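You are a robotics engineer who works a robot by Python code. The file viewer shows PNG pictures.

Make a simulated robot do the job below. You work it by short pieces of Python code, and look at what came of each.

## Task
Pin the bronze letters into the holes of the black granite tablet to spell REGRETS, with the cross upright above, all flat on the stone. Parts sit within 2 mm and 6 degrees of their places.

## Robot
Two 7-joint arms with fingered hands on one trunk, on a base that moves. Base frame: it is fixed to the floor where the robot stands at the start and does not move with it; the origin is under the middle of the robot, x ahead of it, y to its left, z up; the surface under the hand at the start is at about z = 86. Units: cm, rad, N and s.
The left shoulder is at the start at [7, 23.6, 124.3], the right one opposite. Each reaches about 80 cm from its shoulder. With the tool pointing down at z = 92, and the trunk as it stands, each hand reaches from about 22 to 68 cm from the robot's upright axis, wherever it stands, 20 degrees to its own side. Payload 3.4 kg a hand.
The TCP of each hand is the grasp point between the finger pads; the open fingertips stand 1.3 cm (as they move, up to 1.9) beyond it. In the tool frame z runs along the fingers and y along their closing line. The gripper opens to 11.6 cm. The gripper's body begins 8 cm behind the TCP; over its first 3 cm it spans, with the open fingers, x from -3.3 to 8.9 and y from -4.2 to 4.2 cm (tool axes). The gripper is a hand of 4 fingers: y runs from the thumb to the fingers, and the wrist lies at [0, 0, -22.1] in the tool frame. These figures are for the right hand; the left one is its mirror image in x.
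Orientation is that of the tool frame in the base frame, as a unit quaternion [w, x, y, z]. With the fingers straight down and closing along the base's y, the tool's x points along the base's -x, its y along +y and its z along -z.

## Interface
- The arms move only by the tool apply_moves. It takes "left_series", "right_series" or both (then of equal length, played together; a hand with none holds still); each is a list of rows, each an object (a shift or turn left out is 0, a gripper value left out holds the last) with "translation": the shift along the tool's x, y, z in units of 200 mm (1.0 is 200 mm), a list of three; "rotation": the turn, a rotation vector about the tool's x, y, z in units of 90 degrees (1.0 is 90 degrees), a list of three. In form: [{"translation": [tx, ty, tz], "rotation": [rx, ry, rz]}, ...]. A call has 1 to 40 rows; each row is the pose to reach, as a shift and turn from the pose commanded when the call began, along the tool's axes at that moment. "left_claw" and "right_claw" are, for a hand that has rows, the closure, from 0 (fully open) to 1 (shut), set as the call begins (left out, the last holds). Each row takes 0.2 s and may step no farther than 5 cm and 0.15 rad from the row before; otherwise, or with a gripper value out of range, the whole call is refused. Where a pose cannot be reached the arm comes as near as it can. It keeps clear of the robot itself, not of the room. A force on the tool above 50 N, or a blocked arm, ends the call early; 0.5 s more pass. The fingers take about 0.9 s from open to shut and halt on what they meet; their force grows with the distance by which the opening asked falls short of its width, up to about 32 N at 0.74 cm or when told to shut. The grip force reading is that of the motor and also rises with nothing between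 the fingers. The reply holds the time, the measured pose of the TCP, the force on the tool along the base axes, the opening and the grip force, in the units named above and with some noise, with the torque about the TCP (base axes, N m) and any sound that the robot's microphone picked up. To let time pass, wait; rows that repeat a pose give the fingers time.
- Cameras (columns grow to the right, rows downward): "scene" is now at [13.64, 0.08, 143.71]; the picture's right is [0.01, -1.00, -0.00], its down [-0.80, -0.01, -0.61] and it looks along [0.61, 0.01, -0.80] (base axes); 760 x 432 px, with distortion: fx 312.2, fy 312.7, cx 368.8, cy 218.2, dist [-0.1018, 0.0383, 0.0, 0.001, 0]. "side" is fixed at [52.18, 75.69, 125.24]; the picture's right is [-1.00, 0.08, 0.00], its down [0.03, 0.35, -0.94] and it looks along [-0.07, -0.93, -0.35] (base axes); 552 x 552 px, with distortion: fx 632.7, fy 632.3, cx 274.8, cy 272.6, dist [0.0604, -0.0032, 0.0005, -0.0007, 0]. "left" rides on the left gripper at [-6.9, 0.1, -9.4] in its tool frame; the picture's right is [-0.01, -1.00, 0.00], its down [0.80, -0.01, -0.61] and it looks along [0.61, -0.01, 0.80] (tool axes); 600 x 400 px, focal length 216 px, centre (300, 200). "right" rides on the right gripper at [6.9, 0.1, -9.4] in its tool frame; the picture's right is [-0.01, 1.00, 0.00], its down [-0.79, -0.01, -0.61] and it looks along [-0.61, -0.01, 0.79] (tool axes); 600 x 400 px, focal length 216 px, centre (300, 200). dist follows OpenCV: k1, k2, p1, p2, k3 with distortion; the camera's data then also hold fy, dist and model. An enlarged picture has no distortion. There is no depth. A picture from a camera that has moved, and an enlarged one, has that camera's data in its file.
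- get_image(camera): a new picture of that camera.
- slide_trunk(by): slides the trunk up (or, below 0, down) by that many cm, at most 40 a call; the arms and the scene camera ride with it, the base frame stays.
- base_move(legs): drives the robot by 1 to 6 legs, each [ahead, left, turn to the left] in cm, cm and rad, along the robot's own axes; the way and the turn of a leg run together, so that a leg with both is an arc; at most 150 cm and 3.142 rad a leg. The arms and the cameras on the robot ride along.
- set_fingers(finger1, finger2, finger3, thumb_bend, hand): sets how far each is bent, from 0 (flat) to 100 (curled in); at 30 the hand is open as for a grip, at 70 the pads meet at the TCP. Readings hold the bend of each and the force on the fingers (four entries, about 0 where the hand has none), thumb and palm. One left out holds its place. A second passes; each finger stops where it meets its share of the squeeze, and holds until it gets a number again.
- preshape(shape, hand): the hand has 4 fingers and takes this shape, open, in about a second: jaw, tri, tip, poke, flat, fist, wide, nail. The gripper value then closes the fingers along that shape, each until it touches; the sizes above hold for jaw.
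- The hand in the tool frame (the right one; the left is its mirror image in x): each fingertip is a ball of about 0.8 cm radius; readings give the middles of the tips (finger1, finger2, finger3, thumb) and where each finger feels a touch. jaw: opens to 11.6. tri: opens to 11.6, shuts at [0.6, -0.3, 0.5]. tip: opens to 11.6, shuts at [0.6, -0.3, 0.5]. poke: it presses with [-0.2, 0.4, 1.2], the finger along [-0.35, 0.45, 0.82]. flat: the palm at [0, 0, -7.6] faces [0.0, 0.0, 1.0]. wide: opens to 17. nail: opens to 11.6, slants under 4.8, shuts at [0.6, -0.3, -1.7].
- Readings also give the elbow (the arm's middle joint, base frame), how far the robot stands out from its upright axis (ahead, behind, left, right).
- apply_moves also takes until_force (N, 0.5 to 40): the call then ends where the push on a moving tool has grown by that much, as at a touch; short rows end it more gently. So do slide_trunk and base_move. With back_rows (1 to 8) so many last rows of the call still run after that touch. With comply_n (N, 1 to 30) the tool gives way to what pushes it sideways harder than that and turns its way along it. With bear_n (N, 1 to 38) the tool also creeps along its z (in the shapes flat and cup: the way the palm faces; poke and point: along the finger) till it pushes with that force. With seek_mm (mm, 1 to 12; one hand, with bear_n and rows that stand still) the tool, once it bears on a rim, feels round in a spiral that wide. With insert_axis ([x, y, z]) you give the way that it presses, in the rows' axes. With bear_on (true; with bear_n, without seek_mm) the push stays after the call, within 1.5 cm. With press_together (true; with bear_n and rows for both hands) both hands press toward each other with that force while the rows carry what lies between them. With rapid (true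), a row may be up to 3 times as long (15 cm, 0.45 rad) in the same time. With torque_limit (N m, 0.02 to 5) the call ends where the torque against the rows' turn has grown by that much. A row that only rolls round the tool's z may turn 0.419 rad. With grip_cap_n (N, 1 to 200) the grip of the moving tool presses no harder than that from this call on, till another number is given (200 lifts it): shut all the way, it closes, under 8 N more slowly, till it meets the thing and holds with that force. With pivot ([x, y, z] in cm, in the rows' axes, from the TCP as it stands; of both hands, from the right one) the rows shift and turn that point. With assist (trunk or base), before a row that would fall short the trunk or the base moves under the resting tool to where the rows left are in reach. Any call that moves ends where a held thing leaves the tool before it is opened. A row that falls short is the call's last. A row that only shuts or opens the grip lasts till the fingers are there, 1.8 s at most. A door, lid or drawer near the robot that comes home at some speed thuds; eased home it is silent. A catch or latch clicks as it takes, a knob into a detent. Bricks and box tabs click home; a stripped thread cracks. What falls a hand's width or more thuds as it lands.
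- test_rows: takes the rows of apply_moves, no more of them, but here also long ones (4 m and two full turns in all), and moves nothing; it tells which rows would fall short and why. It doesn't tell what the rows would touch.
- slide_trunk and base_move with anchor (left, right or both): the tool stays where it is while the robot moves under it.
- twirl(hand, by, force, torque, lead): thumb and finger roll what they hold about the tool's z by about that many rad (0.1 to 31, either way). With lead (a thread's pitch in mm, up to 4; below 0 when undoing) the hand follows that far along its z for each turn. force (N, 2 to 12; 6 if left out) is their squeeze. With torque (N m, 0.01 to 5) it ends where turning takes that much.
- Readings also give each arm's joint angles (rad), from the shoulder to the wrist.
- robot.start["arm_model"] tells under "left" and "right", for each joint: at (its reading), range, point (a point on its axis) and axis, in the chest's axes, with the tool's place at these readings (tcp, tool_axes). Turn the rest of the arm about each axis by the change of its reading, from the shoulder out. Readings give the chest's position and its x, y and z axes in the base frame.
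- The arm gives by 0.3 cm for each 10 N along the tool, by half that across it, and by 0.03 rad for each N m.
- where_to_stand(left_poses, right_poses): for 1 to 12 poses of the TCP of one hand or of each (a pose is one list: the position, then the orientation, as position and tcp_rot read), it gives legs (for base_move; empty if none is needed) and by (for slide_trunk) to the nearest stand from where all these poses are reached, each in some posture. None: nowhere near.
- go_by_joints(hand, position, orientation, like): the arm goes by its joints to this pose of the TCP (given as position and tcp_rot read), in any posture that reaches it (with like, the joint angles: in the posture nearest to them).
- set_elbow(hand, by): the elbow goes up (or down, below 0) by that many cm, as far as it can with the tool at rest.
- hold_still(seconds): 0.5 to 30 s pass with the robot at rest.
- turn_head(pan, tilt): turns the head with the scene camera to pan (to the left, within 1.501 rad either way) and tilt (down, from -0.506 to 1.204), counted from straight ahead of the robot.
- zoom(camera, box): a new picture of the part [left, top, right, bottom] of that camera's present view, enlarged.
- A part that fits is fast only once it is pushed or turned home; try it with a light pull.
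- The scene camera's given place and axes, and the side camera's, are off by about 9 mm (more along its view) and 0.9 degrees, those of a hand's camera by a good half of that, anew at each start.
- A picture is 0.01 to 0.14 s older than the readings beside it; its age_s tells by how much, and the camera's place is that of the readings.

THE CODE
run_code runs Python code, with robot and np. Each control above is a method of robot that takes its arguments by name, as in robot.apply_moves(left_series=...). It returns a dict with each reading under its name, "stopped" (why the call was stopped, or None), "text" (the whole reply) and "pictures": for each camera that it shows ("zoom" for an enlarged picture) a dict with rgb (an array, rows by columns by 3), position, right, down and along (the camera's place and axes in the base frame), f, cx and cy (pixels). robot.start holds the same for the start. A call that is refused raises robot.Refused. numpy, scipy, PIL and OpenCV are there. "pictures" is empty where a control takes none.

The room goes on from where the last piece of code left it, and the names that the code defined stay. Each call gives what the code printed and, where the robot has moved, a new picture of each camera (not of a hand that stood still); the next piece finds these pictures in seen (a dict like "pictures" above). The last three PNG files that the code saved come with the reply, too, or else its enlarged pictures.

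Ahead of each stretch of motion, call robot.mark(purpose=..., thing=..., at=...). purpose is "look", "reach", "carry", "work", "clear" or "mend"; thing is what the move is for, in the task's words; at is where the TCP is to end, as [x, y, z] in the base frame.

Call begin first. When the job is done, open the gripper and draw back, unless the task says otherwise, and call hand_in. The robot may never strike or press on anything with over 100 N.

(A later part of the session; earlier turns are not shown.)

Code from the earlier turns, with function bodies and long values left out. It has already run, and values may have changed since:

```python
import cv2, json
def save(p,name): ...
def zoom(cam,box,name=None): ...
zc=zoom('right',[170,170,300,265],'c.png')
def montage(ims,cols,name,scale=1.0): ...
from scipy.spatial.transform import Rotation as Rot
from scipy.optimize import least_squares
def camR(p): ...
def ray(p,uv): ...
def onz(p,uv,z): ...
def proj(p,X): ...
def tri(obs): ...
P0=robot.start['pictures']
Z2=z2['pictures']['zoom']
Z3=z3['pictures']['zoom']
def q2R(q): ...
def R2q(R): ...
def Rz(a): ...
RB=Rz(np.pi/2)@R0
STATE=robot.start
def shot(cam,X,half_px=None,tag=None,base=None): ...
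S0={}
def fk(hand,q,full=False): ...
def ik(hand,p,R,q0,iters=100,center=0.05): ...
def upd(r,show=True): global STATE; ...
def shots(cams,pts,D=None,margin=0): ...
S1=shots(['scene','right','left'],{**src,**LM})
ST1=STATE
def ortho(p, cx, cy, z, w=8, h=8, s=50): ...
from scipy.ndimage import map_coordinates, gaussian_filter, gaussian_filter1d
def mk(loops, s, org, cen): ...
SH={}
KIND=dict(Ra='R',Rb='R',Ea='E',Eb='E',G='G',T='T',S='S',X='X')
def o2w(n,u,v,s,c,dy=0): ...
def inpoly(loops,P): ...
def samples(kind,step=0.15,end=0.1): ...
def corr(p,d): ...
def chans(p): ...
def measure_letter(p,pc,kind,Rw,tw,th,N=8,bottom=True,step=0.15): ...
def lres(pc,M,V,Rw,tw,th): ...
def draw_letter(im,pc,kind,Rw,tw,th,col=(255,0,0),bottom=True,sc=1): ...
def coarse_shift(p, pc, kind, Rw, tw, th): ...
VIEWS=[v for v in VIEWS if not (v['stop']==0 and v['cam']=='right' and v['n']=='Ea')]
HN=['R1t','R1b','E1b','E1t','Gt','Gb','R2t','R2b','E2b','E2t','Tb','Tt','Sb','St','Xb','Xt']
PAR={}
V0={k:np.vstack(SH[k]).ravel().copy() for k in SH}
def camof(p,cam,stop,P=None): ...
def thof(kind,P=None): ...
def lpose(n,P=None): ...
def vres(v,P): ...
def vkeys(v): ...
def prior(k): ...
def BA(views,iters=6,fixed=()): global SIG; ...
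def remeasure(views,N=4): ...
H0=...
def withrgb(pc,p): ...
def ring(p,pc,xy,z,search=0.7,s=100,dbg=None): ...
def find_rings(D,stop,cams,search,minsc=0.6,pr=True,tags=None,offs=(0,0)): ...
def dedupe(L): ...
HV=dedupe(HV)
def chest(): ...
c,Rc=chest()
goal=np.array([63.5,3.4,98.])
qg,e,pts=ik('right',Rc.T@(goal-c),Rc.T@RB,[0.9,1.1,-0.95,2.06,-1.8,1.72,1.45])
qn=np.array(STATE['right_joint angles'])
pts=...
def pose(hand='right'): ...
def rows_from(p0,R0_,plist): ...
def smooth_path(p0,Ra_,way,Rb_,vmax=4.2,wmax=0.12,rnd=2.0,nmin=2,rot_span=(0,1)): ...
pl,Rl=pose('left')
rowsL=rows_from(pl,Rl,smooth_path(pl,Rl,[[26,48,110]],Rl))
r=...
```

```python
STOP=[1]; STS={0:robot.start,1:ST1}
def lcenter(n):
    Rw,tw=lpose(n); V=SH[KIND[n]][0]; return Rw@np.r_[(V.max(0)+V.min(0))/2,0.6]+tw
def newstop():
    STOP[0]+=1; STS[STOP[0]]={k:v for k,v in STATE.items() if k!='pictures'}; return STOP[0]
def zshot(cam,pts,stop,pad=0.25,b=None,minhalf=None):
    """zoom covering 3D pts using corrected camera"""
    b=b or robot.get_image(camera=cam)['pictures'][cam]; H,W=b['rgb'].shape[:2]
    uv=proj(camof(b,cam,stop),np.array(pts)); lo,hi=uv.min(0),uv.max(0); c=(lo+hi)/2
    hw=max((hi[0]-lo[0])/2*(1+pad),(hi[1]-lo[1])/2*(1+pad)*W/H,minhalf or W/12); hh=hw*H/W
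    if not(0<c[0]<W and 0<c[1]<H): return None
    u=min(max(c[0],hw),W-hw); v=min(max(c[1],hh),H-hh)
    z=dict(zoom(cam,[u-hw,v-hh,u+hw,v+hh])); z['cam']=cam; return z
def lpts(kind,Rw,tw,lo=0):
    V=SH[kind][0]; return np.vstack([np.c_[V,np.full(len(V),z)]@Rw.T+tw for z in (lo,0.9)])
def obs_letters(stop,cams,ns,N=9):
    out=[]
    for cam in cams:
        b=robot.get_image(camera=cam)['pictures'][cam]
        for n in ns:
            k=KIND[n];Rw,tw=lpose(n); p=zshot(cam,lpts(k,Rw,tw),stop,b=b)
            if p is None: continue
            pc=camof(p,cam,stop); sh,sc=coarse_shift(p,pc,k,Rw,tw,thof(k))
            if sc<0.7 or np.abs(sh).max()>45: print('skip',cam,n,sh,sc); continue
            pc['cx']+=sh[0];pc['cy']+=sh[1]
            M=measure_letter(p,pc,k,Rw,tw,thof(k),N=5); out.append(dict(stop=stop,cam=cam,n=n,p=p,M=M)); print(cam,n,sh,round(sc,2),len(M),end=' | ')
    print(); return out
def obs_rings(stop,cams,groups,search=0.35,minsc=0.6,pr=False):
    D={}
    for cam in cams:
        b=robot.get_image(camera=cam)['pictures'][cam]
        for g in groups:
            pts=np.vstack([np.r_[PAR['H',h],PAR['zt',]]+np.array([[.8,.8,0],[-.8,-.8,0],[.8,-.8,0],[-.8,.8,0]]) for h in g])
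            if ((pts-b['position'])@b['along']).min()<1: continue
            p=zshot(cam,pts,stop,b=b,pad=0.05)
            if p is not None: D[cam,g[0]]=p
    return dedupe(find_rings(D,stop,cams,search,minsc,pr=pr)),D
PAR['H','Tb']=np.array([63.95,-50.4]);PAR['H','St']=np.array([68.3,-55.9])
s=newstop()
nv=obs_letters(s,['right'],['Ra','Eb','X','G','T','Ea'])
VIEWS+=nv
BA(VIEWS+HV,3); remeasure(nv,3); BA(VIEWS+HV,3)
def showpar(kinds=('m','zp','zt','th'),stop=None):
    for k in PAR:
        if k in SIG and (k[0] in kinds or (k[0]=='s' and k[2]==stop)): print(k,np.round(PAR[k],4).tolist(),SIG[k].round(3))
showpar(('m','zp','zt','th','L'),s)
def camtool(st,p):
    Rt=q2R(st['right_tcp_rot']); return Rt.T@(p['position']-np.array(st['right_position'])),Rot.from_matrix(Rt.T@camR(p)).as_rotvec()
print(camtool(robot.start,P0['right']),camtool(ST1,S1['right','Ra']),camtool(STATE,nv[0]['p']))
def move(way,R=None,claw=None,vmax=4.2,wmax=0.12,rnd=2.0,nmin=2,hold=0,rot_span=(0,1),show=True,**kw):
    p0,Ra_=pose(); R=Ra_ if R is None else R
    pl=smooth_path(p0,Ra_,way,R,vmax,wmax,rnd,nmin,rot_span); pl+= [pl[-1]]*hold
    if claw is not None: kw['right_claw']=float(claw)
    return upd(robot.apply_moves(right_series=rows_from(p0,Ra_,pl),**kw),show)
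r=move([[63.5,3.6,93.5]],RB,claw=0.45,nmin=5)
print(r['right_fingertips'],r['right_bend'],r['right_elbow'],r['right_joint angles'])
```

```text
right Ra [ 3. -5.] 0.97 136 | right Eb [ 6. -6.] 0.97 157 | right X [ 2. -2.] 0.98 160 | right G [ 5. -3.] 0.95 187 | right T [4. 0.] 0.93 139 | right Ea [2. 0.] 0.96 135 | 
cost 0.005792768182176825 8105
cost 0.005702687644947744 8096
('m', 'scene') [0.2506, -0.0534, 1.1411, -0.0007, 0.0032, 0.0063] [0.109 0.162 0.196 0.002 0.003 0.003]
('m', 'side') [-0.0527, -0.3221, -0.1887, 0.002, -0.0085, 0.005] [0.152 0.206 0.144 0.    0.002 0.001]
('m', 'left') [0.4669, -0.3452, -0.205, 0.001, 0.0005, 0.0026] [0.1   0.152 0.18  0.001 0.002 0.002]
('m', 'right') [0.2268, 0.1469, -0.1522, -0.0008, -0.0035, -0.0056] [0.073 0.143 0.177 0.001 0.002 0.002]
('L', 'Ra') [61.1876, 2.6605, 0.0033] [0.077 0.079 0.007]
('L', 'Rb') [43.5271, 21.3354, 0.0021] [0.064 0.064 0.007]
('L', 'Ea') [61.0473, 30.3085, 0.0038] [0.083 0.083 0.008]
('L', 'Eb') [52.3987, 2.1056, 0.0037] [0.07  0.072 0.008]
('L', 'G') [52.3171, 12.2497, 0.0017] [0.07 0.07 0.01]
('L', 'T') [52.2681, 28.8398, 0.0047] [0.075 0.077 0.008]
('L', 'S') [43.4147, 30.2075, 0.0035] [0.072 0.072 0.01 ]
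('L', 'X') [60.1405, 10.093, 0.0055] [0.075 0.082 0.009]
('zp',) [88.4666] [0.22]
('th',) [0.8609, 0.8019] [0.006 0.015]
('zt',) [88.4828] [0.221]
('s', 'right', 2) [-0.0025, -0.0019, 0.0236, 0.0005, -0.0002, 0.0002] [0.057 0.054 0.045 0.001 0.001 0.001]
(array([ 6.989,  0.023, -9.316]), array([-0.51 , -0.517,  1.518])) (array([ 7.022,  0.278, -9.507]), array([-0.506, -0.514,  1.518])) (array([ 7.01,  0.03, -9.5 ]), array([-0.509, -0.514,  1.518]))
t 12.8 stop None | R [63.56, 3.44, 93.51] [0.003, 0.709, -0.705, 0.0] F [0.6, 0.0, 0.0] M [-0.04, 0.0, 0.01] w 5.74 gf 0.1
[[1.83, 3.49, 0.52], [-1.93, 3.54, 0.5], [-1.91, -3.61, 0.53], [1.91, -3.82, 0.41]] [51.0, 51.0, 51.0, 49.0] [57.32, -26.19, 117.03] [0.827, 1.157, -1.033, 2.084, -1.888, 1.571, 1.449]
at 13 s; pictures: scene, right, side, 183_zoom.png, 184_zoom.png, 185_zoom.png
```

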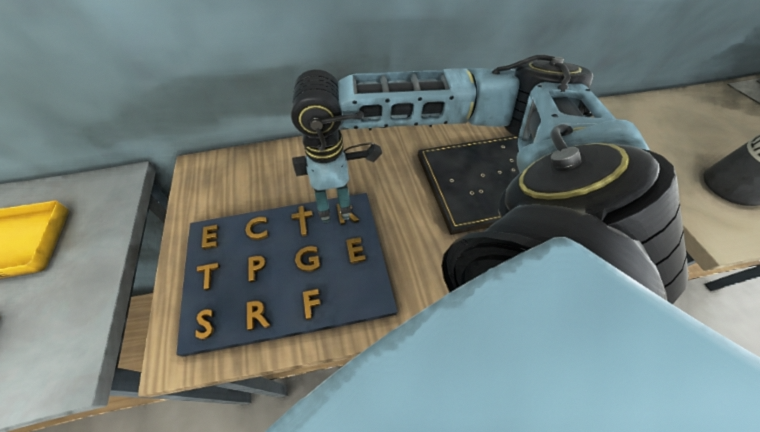

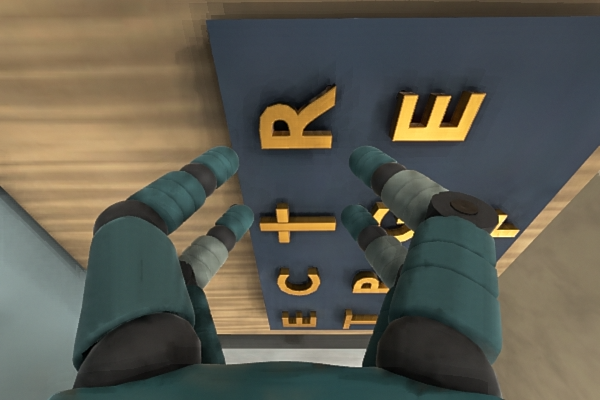

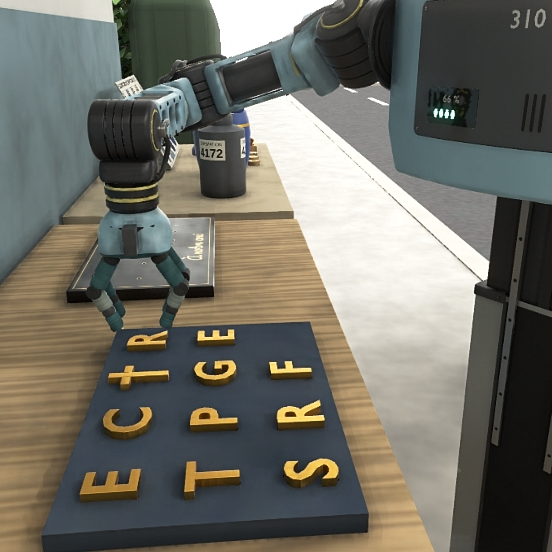

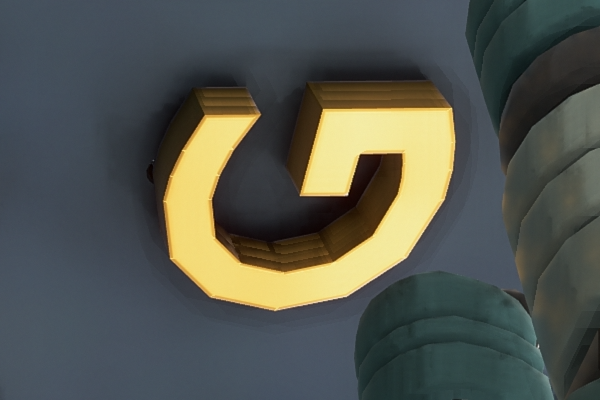

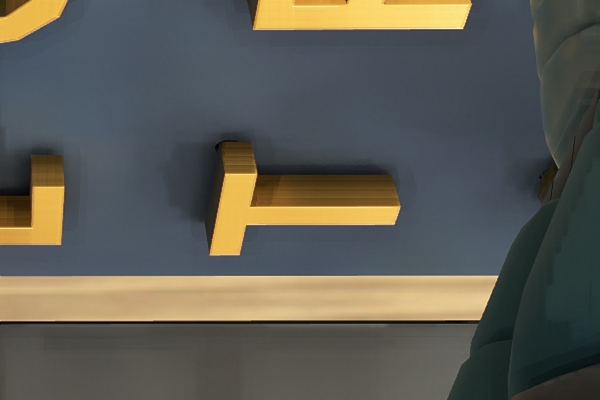

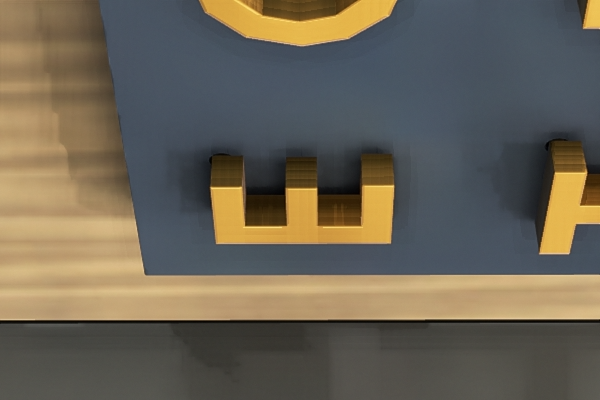

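```python
CT=[camtool(robot.start,P0['right']),camtool(ST1,S1['right','Ra']),camtool(STS[2],nv[0]['p'])]
def addct():
    CT.append(camtool(STATE,robot.get_image(camera='right')['pictures']['right']))
addct(); print(CT[-1])
TC=np.array([6.95,0.1,-9.42]); RC=Rot.from_rotvec(np.mean([c[1] for c in CT],0)).as_matrix()
def tool_from(p):
    Rt=camR(p)@RC.T; return np.array(p['position'])-Rt@TC,Rt
def pose(hand='right'):
    if hand=='right': return tool_from(robot.get_image(camera='right')['pictures']['right'])
    return np.array(STATE[hand+'_position'],float),q2R(STATE[hand+'_tcp_rot'])
s=newstop(); nv=obs_letters(s,['right'],['Ra','Eb','X']); VIEWS+=nv
def tight():
    global prior
    def prior(k):
        if k[0]=='m': return np.zeros(6),(np.r_[[.6]*3,[.012]*3] if k[1] in('scene','side') else np.r_[[.35]*3,[.007]*3])
        if k[0]=='s': return np.zeros(6),(np.r_[[.025]*3,[.0006]*3] if k[1]!='scene' else np.r_[[.05]*3,[.0015]*3])
        if k[0]=='V': return V0[k[1]],np.full(len(V0[k[1]]),0.05)
        return PAR[k].copy(),np.full(len(PAR[k]),10.)
tight(); BA(VIEWS+HV,3); remeasure(nv,3); BA(VIEWS+HV,2); showpar(('m','zp','zt','th','s'),s)
def tips_w():
    p,R=pose(); return np.array(STATE['right_fingertips'])@R.T+p
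def circ(im,pc,X,r,col=(255,0,0)):
    uv=proj(pc,X)[0]; d=(X-pc['position']); n=d/np.linalg.norm(d); a=np.cross(n,[0,0,1.]);a/=np.linalg.norm(a);b=np.cross(n,a)
    an=np.linspace(0,2*np.pi,48); pts=proj(pc,X+r*(np.outer(np.cos(an),a)+np.outer(np.sin(an),b)))-0.5
    cv2.polylines(im,[np.round(pts*16).astype(np.int32)],True,col,1,cv2.LINE_AA,4)
def tipviews(stop,name='a.png',cams=('right','side','scene'),extra=None):
    T=tips_w(); ims=[]
    for cam in cams:
        pts=np.vstack([T[[0,3]]+d for d in ([1,1,1],[-1,-1,-1],[1,-1,-1],[-1,1,1])])
        p=zshot(cam,pts,stop,pad=0.2); pc=camof(p,cam,stop); im=np.array(p['rgb']).astype(np.uint8).copy()
        for i,t in enumerate(T): circ(im,pc,t,0.8,(255,0,0) if i in(0,3) else (255,255,0))
        if extra: extra(im,pc)
        ims.append(im)
    montage(ims,2,name)
tipviews(s); print(pose(),tips_w())
```

```text
(array([ 7.11,  0.11, -9.42]), array([-0.51 , -0.517,  1.517]))
right Ra [-5. -9.] 0.96 156 | right Eb [  1. -10.] 0.97 179 | right X [-4. -4.] 0.98 160 | 
cost 0.006385753963050517 8591
cost 0.007795270581782006 8568
('m', 'scene') [0.2581, -0.1033, 1.1826, -0.0008, 0.0036, 0.0073] [0.065 0.142 0.179 0.001 0.001 0.001]
('m', 'side') [-0.1951, -0.3199, -0.188, 0.002, -0.0073, 0.0053] [0.084 0.199 0.103 0.    0.001 0.001]
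('m', 'left') [0.5294, -0.4181, -0.2399, 0.0009, -0.0, 0.0035] [0.051 0.135 0.17  0.001 0.001 0.001]
('m', 'right') [0.2029, 0.17, -0.1305, -0.0009, -0.0043, -0.0048] [0.038 0.131 0.169 0.001 0.001 0.001]
('zp',) [88.4602] [0.211]
('th',) [0.86, 0.8064] [0.006 0.013]
('zt',) [88.4782] [0.212]
('s', 'scene', 0) [-0.0097, -0.0069, 0.0187, 0.0002, -0.0001, -0.0] [0.043 0.045 0.037 0.001 0.001 0.001]
('s', 'left', 0) [0.0347, 0.0037, 0.0041, -0.0, 0.0007, 0.0003] [0.023 0.022 0.023 0.001 0.001 0.001]
('s', 'right', 0) [0.0347, 0.0383, -0.0317, -0.0008, 0.0008, 0.0] [0.023 0.022 0.021 0.    0.    0.   ]
('s', 'scene', 1) [0.0115, 0.0062, -0.0105, -0.0002, 0.0002, 0.0001] [0.043 0.045 0.037 0.001 0.001 0.001]
('s', 'right', 1) [-0.033, -0.0321, 0.0133, 0.0004, -0.0005, -0.0005] [0.022 0.022 0.018 0.001 0.    0.   ]
('s', 'left', 1) [-0.032, -0.0059, -0.0054, 0.0, -0.0007, -0.0003] [0.023 0.022 0.023 0.001 0.001 0.001]
('s', 'right', 2) [-0.0239, -0.0511, -0.0204, 0.0008, -0.0003, 0.0] [0.019 0.018 0.017 0.001 0.001 0.   ]
('s', 'right', 3) [0.0232, 0.0457, 0.0381, -0.0003, -0.0, 0.0004] [0.019 0.019 0.018 0.001 0.001 0.001]
(array([63.548,  3.296, 93.522]), array([[ 0.006, -1.   , -0.004],
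       [-1.   , -0.006, -0.003],
       [ 0.003,  0.004, -1.   ]])) [[60.067  1.443 93.021]
 [59.994  5.203 93.031]
 [67.144  5.226 92.971]
 [67.378  1.408 93.1  ]]
at 13 s; pictures: a.png
```

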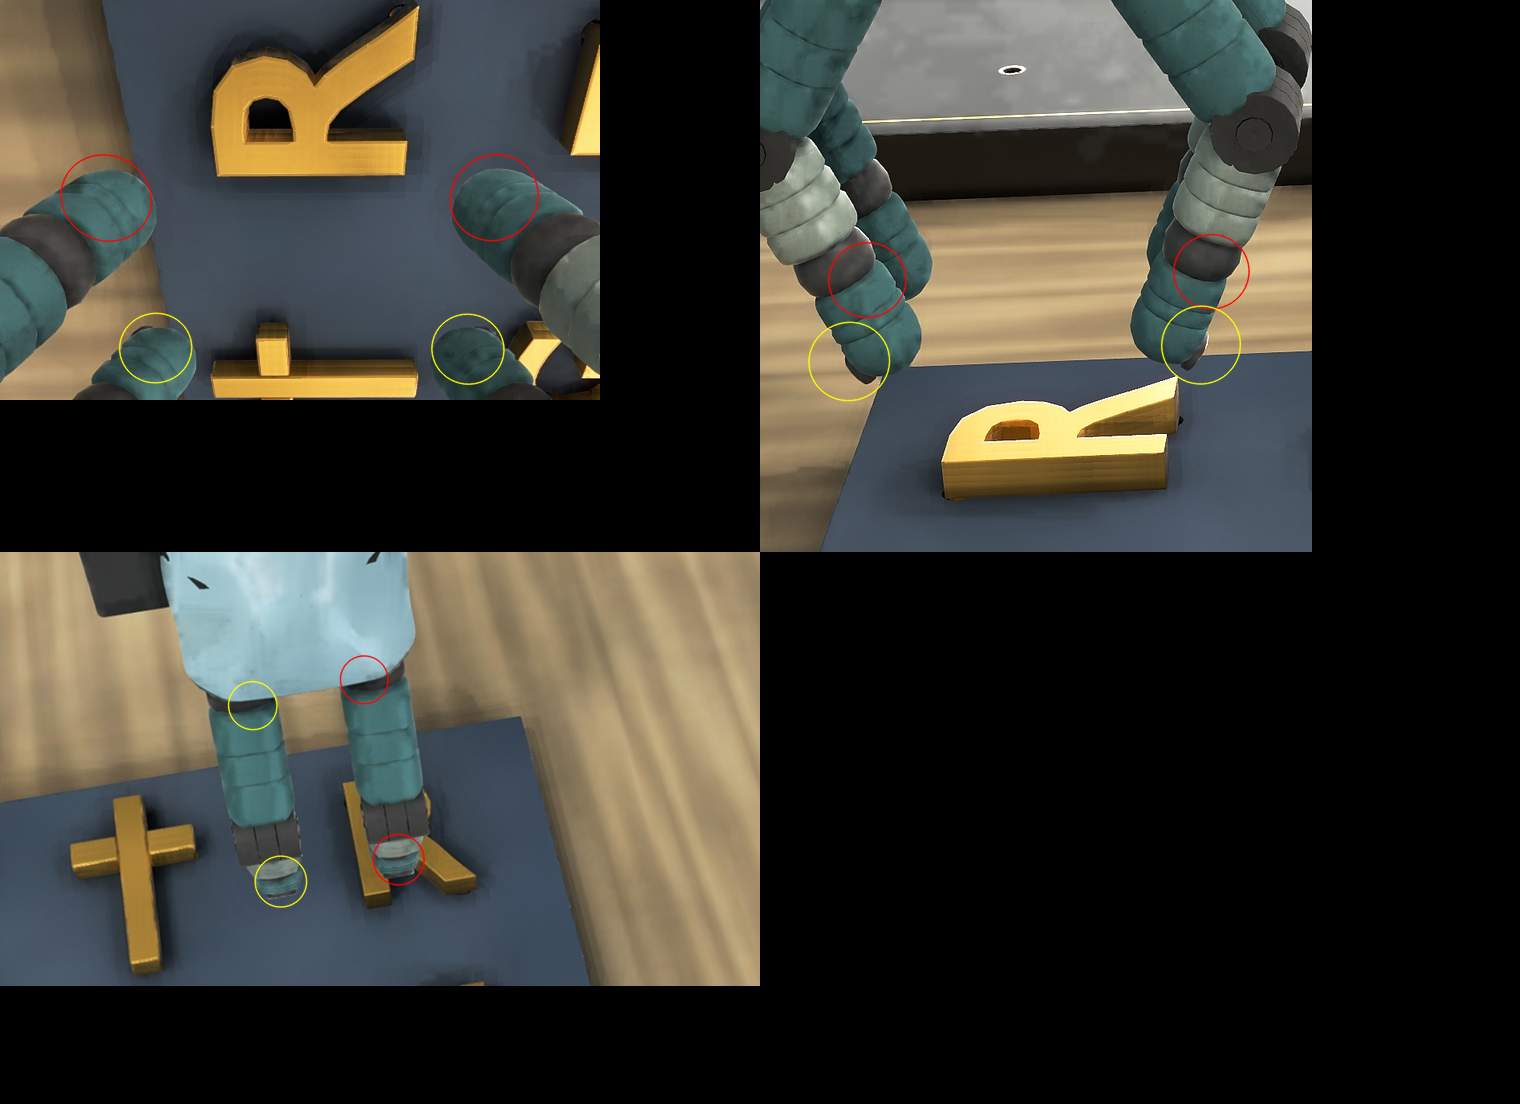

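```python
g=robot.get_image(camera='side'); print(g.keys()); print(g['text'][:600]); print(g['pictures']['side']['age_s'])
r=upd(robot.hold_still(seconds=0.5)); print(r['right_fingertips'],r['right_bend'])
s=newstop(); tipviews(s)
```

```text
dict_keys(['stopped', 'text', 'taken', 'pictures'])
taken
0.109
t 13.3 stop None | R [63.56, 3.44, 93.51] [0.003, 0.709, -0.705, 0.0] F [-0.2, 0.0, -0.9] M [0.02, -0.02, -0.01] w 6.33 gf 0.1
[[1.92, 3.96, 0.52], [-1.83, 3.99, 0.53], [-1.93, -4.07, 0.52], [1.87, -4.0, 0.5]] [48.0, 48.0, 48.0, 48.0]
at 13 s; pictures: scene, right, side, a.png
```

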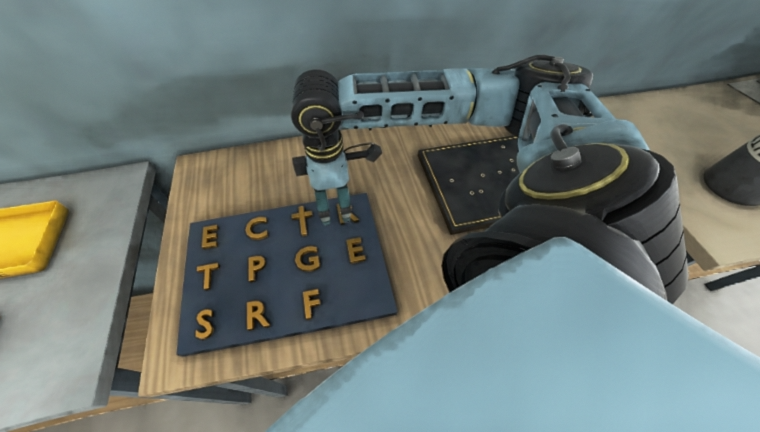

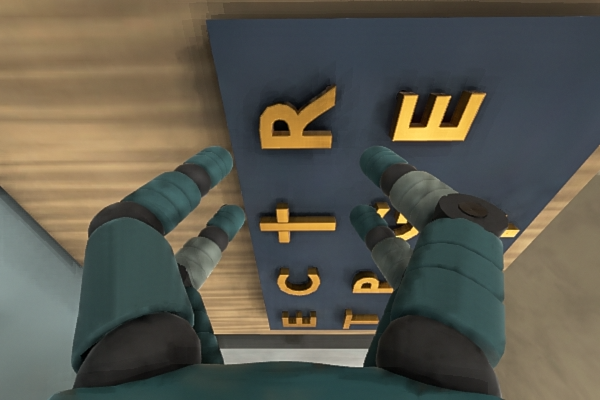

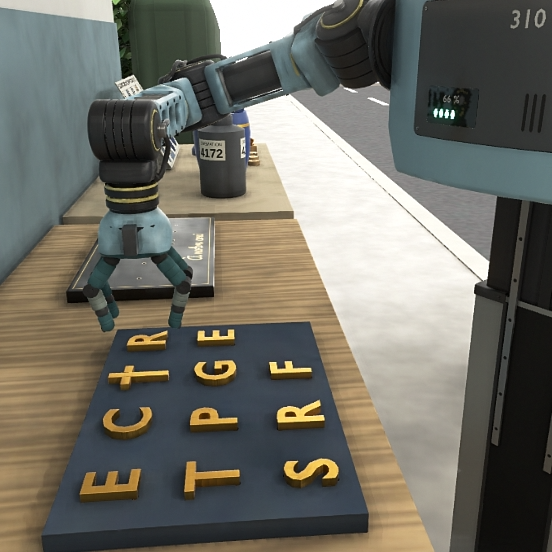

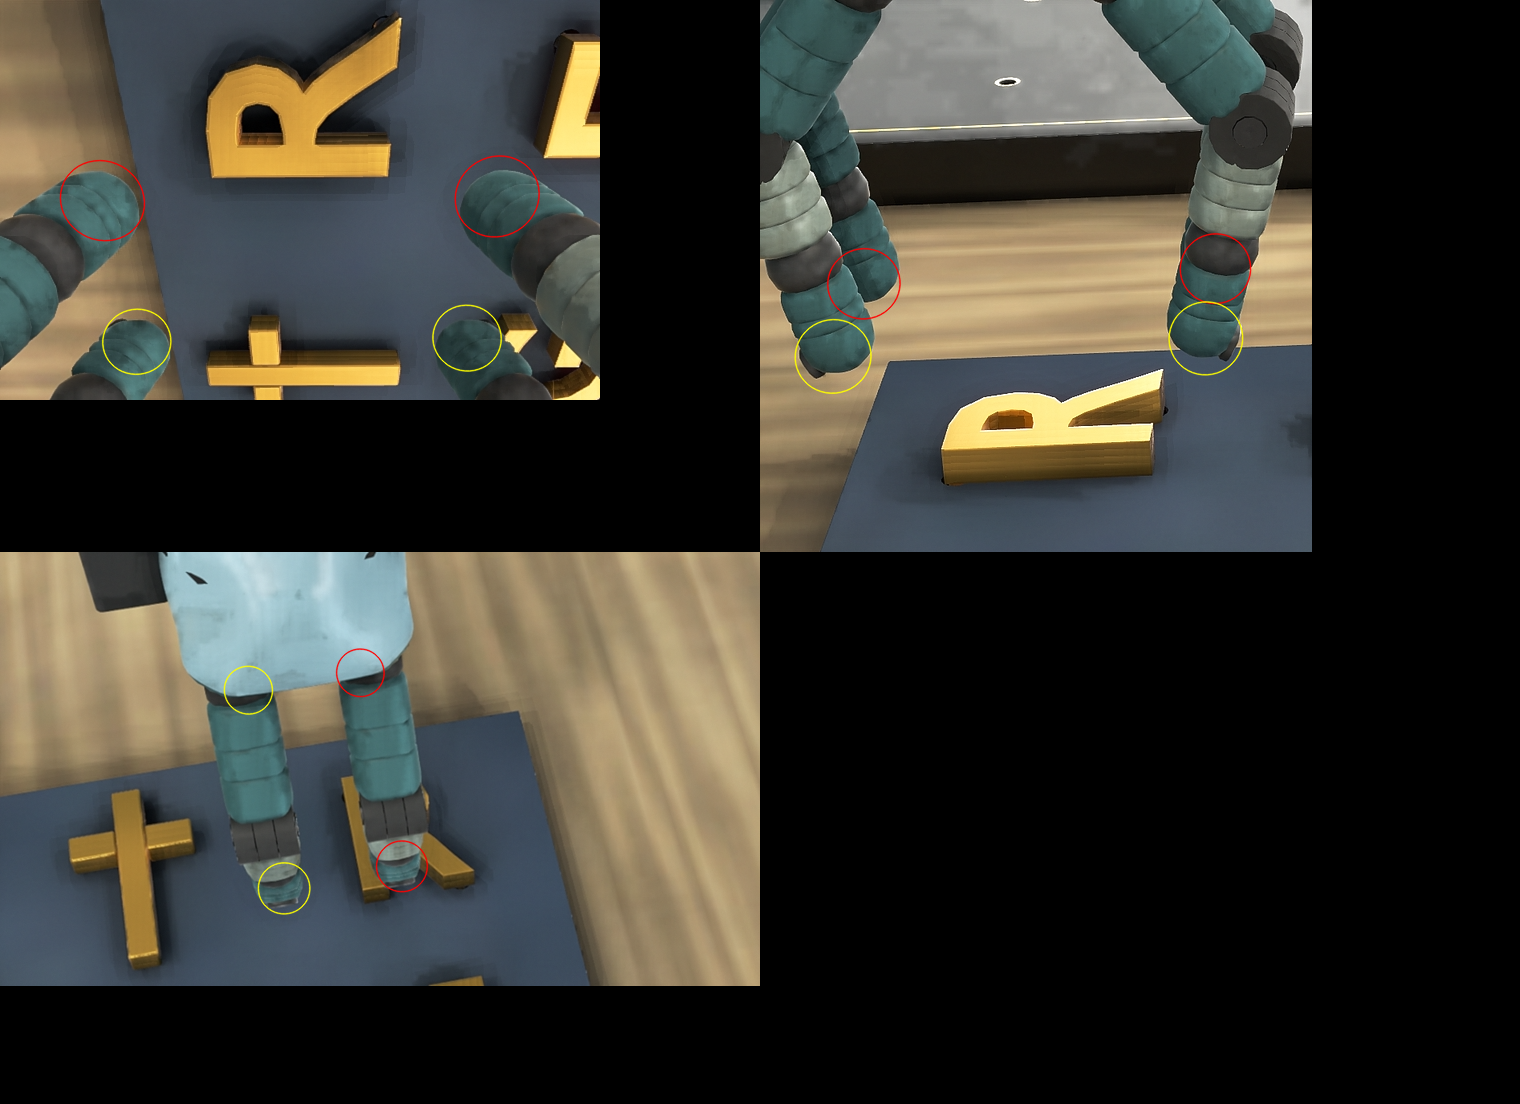

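```python
def segdist(P,l):
    a=l;b=np.roll(l,-1,0);t=np.clip(((P-a)*(b-a)).sum(1)/((b-a)**2).sum(1),0,1);return np.linalg.norm(a+t[:,None]*(b-a)-P,axis=1).min()
def slide_in(kind,Y,fromtop,r=0.8):
    l=SH[kind][0]
    for X in (np.arange(7,0,-.005) if fromtop else np.arange(-2,4,.005)):
        if segdist(np.array([X,Y]),l)<r: return X
for Y in np.arange(-1.5,-1.95,-0.04): print(round(Y,2),slide_in('R',Y,False).round(2),end='; ')
print(slide_in('R',-1.15,True))
GR=dict(R=((5.54,-1.15),(-0.05,-1.72)))
TILT=np.radians(3)
PIN0=np.array([1.89,0,0.51])
def grasp_pose(n,zc,tilt=None):
    tilt=TILT if tilt is None else tilt
    Rw,tw=lpose(n); a,b=[Rw@np.r_[g,0]+tw for g in GR[KIND[n]]]
    y=(b-a)/np.linalg.norm(b-a); z=np.array([0,0,-1.]); R=np.c_[np.cross(y,z),y,z]@Rot.from_rotvec([0,-tilt,0]).as_matrix()
    m=(a+b)/2; m[2]=zc
    return m-R@PIN0,R
pg,Rg=grasp_pose('Ra',PAR['zp',][0]+0.8); print(pg,Rg,np.array(STATE['right_fingertips'])@Rg.T+pg)
def go_rows(pl,claw=None,show=True,p0R=None,**kw):
    p0,Ra_=p0R or pose()
    if claw is not None: kw['right_claw']=float(claw)
    return upd(robot.apply_moves(right_series=rows_from(p0,Ra_,pl),**kw),show)
robot.mark(purpose='reach',thing='bronze letter R',at=[float(x) for x in pg])
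p0,Ra_=pose()
pl=smooth_path(p0,Ra_,[pg+[0,0,2.0],pg+[0,0,0.6]],Rg,vmax=0.6,rnd=0.4,rot_span=(0,0.6))
pl+=[(pg+[0,0,dz],Rg) for dz in np.arange(0.5,-0.9,-0.1)]
r=go_rows(pl,until_force=2.5,grip_cap_n=12)
print(r['text'][:200]); print(pose(),tips_w(),r['right_finger forces'])
s=newstop(); tipviews(s)
```

```text
-1.5 -0.53; -1.54 -0.48; -1.58 -0.43; -1.62 -0.35; -1.66 -0.26; -1.7 -0.05; -1.74 0.12; -1.78 0.06; -1.82 -0.0; -1.86 -0.06; -1.9 -0.13; -1.94 -0.19; 5.540000000000031
[63.801  3.05  89.868] [[ 0.104 -0.995 -0.005]
 [-0.993 -0.104  0.052]
 [-0.052  0.    -0.999]] [[60.059  0.759 89.249]
 [59.64   4.481 89.435]
 [67.646  5.417 89.45 ]
 [67.971  1.635 89.271]]
t 18.2 stop stopped in row 22 (right hand): the force on the tool changed by as much as was asked; the commanded pose now lies on the row's line, as far along as the tool got | R [63.84, 3.34, 89.41] [-0.019, 0.74, -0.672, -0.017] F [-0.1, 1.0, 1.7] M [-0.07, 0.04, 0.01] w 6.36 gf 0.1
time: 18.2
left_position: [25.94, 47.97, 109.92]
left_tcp_rot: [-0.002, -0.298, 0.955, 0.0]
left_contact_force: [0.9, 0.1, 0.2]
left_moment: [0.0, -0.01, -0.02]
left_grip_width: 11.59
left_gripper_for
(array([63.725,  3.319, 89.382]), array([[ 0.098, -0.995, -0.002],
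       [-0.994, -0.098,  0.049],
       [-0.049, -0.003, -0.999]])) [[59.935  1.121 88.791]
 [59.574  4.771 88.931]
 [67.585  5.663 88.967]
 [67.889  1.878 88.801]] [1.5, 0.0, 0.0, 0.0, 0.0, 0.0]
at 18 s; pictures: scene, right, side, a.png
```

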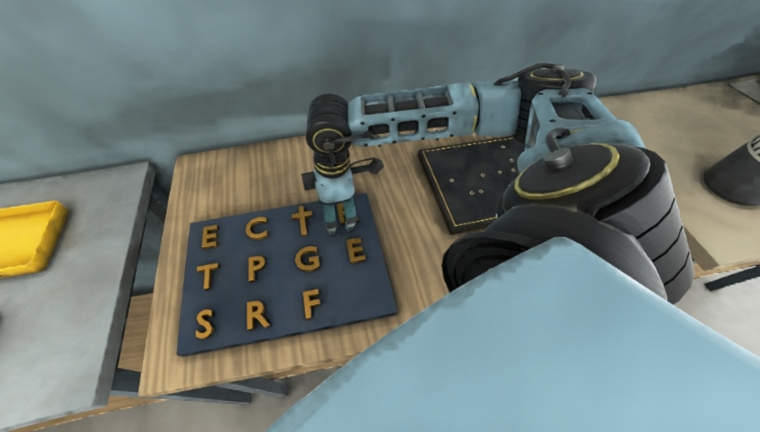

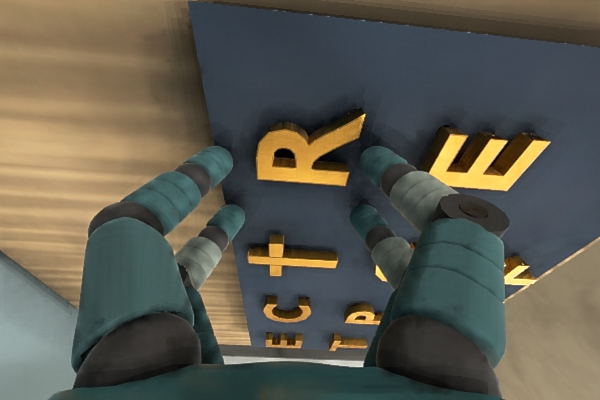

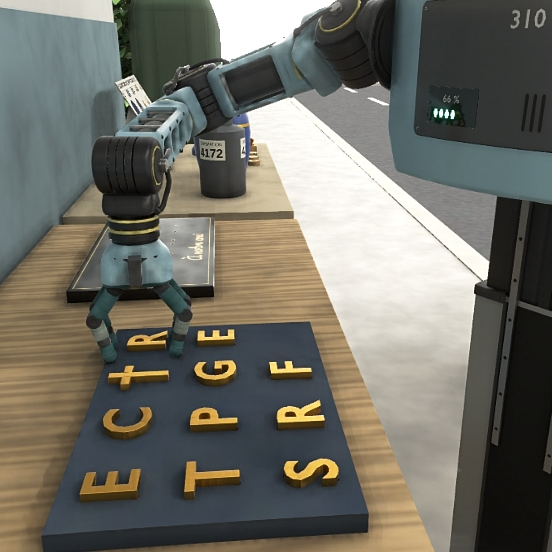

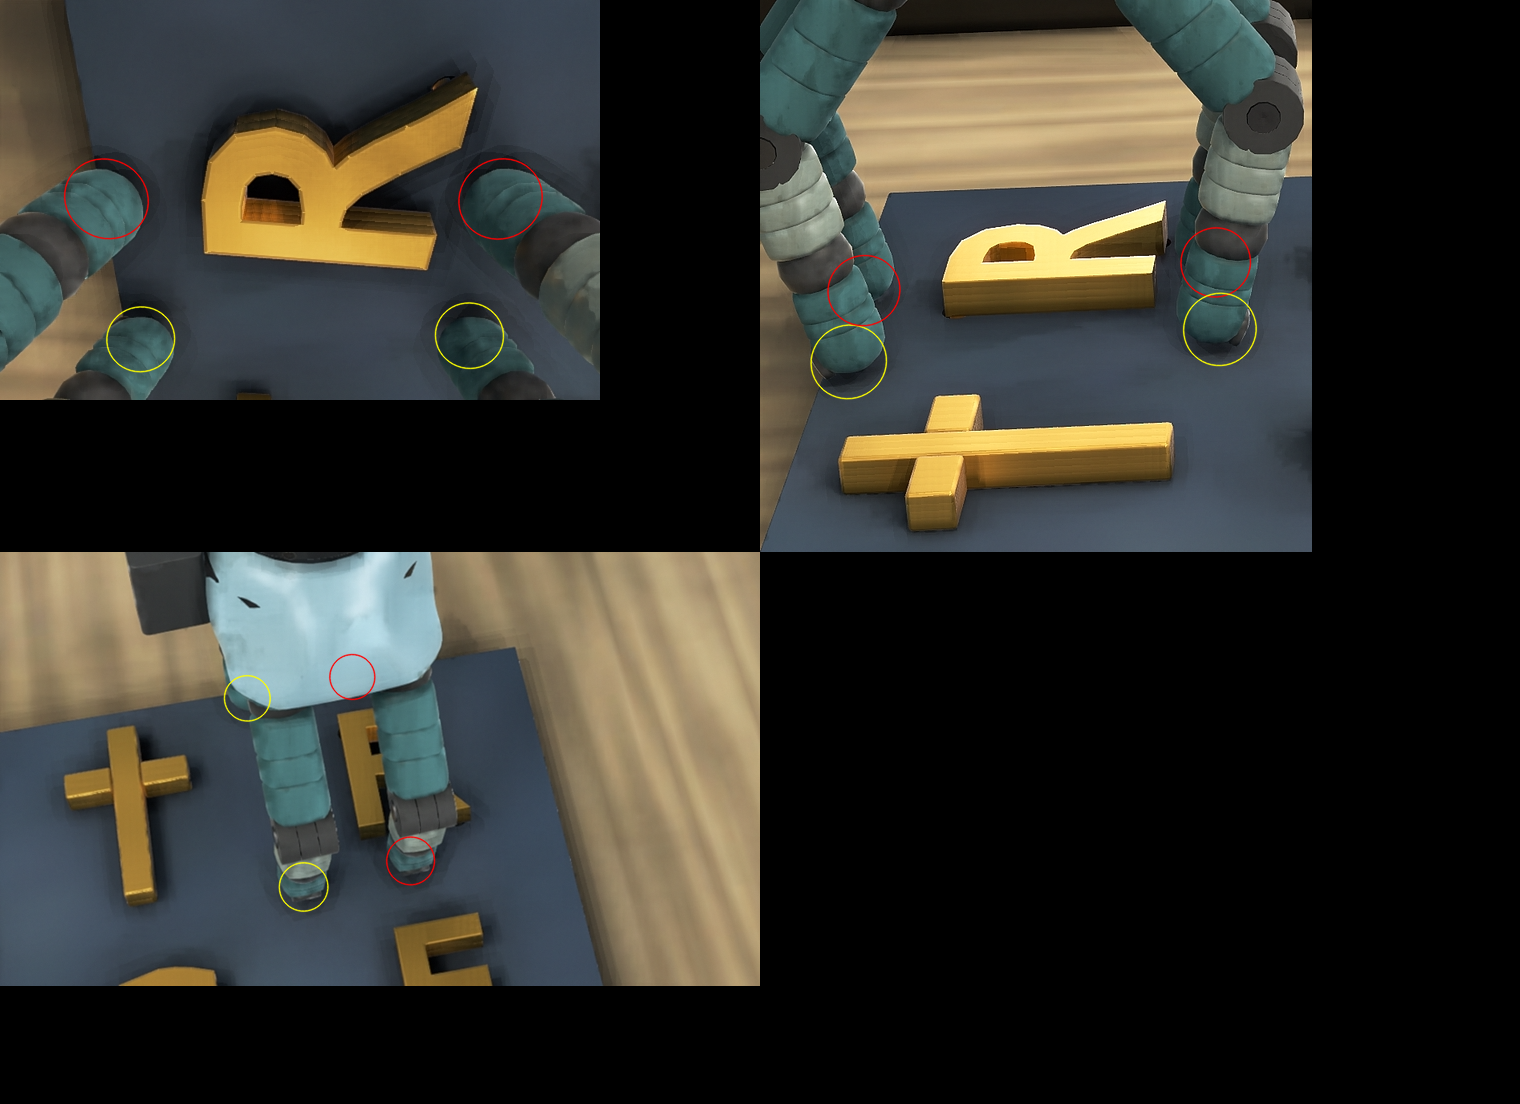

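```python
def loose(st=0.08,sr=0.002):
    global prior
    def prior(k):
        if k[0]=='m': return np.zeros(6),(np.r_[[.6]*3,[.012]*3] if k[1] in('scene','side') else np.r_[[.35]*3,[.007]*3])
        if k[0]=='s': return np.zeros(6),(np.r_[[st]*3,[sr]*3] if k[1]!='scene' else np.r_[[.1]*3,[.003]*3])
        if k[0]=='V': return V0[k[1]],np.full(len(V0[k[1]]),0.05)
        return PAR[k].copy(),np.full(len(PAR[k]),10.)
loose()
nv=obs_letters(s,['right'],['Ra','Eb','X','C'][:3]); VIEWS+=nv
BA(VIEWS+HV,3); remeasure(nv,3); BA(VIEWS+HV,2); showpar(('m','zp','zt','th','s'),s)
def truetool(p,stop):
    # tool pose corrected by the per-stop visual correction
    return tool_from(corr(p,PAR.get(('s','right',stop),np.zeros(6))))
for st in range(s+1):
    vs=[v for v in VIEWS if v['stop']==st and v['cam']=='right']
    if vs:
        a=tool_from(vs[0]['p']);b=truetool(vs[0]['p'],st); Rr=q2R(STS[st]['right_tcp_rot'])
        print(st,'read',np.array(STS[st]['right_position']),'cam',a[0],'vis',b[0],'rot read-vis',Rot.from_matrix(Rr@b[1].T).as_rotvec()*1000,'cam-vis',Rot.from_matrix(a[1]@b[1].T).as_rotvec()*1000)
print(grasp_pose('Ra',88.85)[0])
```

```text
right Ra [8. 3.] 0.96 161 | right Eb [2. 2.] 0.91 177 | right X [7. 1.] 0.98 156 | 
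cost 0.005953294437938851 9062
cost 0.007147749945563339 9060
('m', 'scene') [0.2743, -0.0583, 1.1211, -0.0005, 0.0032, 0.0061] [0.115 0.163 0.197 0.002 0.003 0.003]
('m', 'side') [-0.0531, -0.3246, -0.2073, 0.002, -0.0087, 0.005] [0.167 0.205 0.145 0.    0.002 0.001]
('m', 'left') [0.4738, -0.3468, -0.2212, 0.001, 0.0005, 0.0023] [0.106 0.153 0.183 0.002 0.002 0.002]
('m', 'right') [0.1918, 0.167, -0.1561, -0.0005, -0.0035, -0.0054] [0.074 0.145 0.176 0.001 0.002 0.002]
('zp',) [88.4565] [0.218]
('th',) [0.8598, 0.8008] [0.006 0.012]
('zt',) [88.4712] [0.219]
('s', 'scene', 0) [-0.0121, -0.0104, 0.0278, 0.0001, 0.0, 0.0001] [0.078 0.083 0.072 0.002 0.002 0.002]
('s', 'left', 0) [0.0721, -0.0138, 0.0146, 0.0001, 0.001, 0.0006] [0.066 0.065 0.062 0.002 0.002 0.001]
('s', 'right', 0) [0.0384, 0.0541, -0.054, -0.0008, 0.0, -0.0005] [0.068 0.063 0.058 0.001 0.001 0.001]
('s', 'scene', 1) [0.0197, 0.0088, 0.0034, -0.0001, 0.0002, 0.0003] [0.078 0.083 0.072 0.002 0.002 0.002]
('s', 'right', 1) [-0.0304, -0.0573, 0.0139, 0.0, 0.0, -0.0005] [0.062 0.06  0.045 0.001 0.001 0.001]
('s', 'left', 1) [-0.0473, -0.0043, -0.0262, -0.0001, -0.001, -0.0004] [0.067 0.066 0.063 0.002 0.002 0.001]
('s', 'right', 2) [0.0039, -0.0433, 0.0065, 0.0004, -0.0001, -0.0001] [0.048 0.045 0.041 0.001 0.001 0.001]
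('s', 'right', 3) [0.0561, 0.0607, 0.0783, -0.0, -0.0, 0.0008] [0.048 0.047 0.042 0.002 0.002 0.001]
('s', 'right', 5) [-0.0579, -0.0055, -0.0528, 0.0004, -0.0003, -0.0001] [0.05  0.049 0.043 0.002 0.002 0.001]
0 read [ 38.01 -15.78 115.61] cam [ 37.984 -15.861 115.515] vis [ 38.002 -15.823 115.597] rot read-vis [0.344 2.167 0.265] cam-vis [ 0.307  0.797 -0.444]
1 read [ 55.86  11.17 115.61] cam [ 55.686  11.254 115.68 ] vis [ 55.672  11.208 115.635] rot read-vis [ 2.681 -1.237 -0.674] cam-vis [ 0.25   0.159 -0.465]
2 read [63.47  3.63 97.96] cam [63.527  3.565 98.037] vis [63.524  3.532 98.003] rot read-vis [ 0.816 -1.193 -0.082] cam-vis [ 0.358  0.101 -0.012]
3 read [63.56  3.44 93.51] cam [63.548  3.296 93.522] vis [63.492  3.392 93.496] rot read-vis [-1.634 -0.454  0.237] cam-vis [-0.014 -0.493  0.66 ]
5 read [63.84  3.34 89.41] cam [63.725  3.319 89.382] vis [63.79   3.282 89.415] rot read-vis [ 2.421 -2.104 -2.302] cam-vis [0.38  0.318 0.1  ]
[63.769  3.058 89.458]
at 18 s; pictures: 226_zoom.png, 227_zoom.png, 228_zoom.png
```

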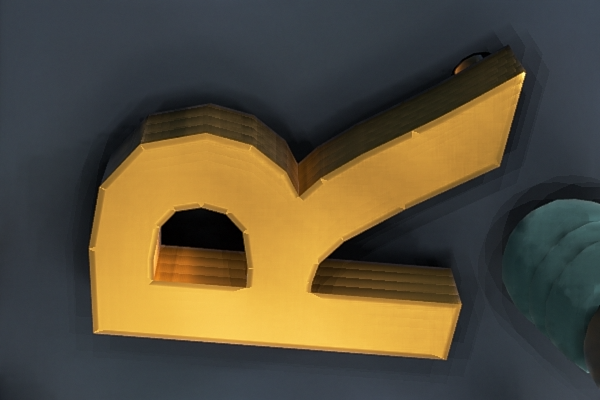

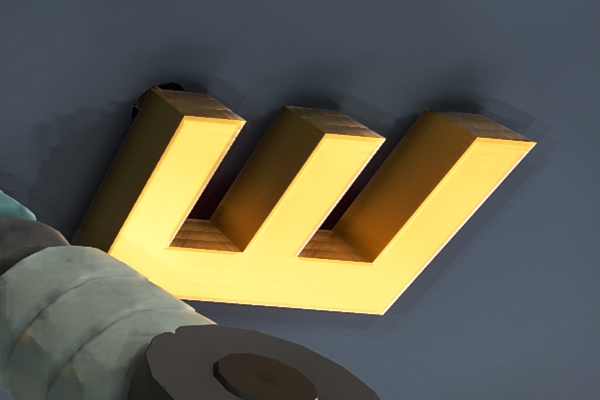

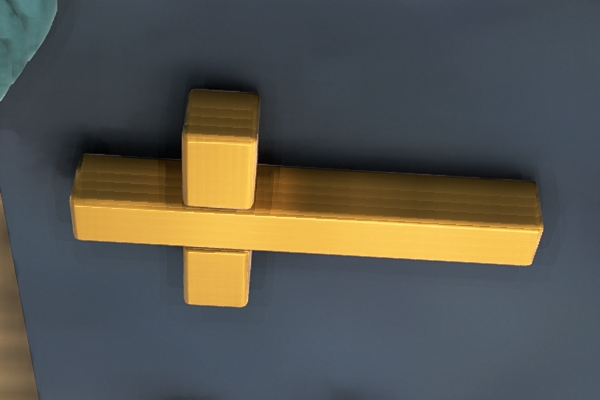

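```python
def nudge(d,dR=None,n=2,claw=None,show=True,**kw):
    p0,Ra_=pose(); rv=np.zeros(3) if dR is None else np.array(dR,float)
    pl=[(p0+np.array(d)*(i+1)/n,Rot.from_rotvec(rv*(i+1)/n).as_matrix()@Ra_) for i in range(n)]
    return go_rows(pl,claw,show,(p0,Ra_),**kw)
r=nudge([0,-0.22,0.06],n=1)
print(r['right_finger forces'])
r=upd(robot.set_fingers(finger1=68,thumb_bend=68,hand='right'))
def hs(r=None):
    r=r or STATE; print(r['right_fingertips'],r['right_bend'],r['right_finger forces'],[l for l in r['text'].split('\n') if 'touch' in l or 'sound' in l or 'heard' in l])
hs(); s=newstop(); tipviews(s)
```

```text
t 18.8 stop None | R [63.75, 3.15, 89.53] [-0.019, 0.74, -0.672, -0.016] F [-0.1, 0.8, 0.4] M [0.01, 0.02, 0.03] w 6.39 gf 0.2
[0.8, 0.1, 0.0, 0.2, 0.0, 0.0]
t 20.1 stop None | R [63.8, 3.15, 89.62] [-0.021, 0.74, -0.672, -0.013] F [1.6, -0.3, 5.4] M [-0.1, -0.18, 0.02] w 3.86 gf 3.6
[[1.87, 2.86, 0.61], [-1.83, 3.99, 0.53], [-1.93, -4.07, 0.52], [1.87, -2.53, 0.7]] [56.0, 48.0, 48.0, 62.0] [1.2, 0.0, 0.0, 0.0, 6.0, 0.0] ['right_touch: [[1.95, 2.21, 0.64], -, -, [2.35, -2.6, 1.53]]']
at 20 s; pictures: scene, right, side, a.png
```

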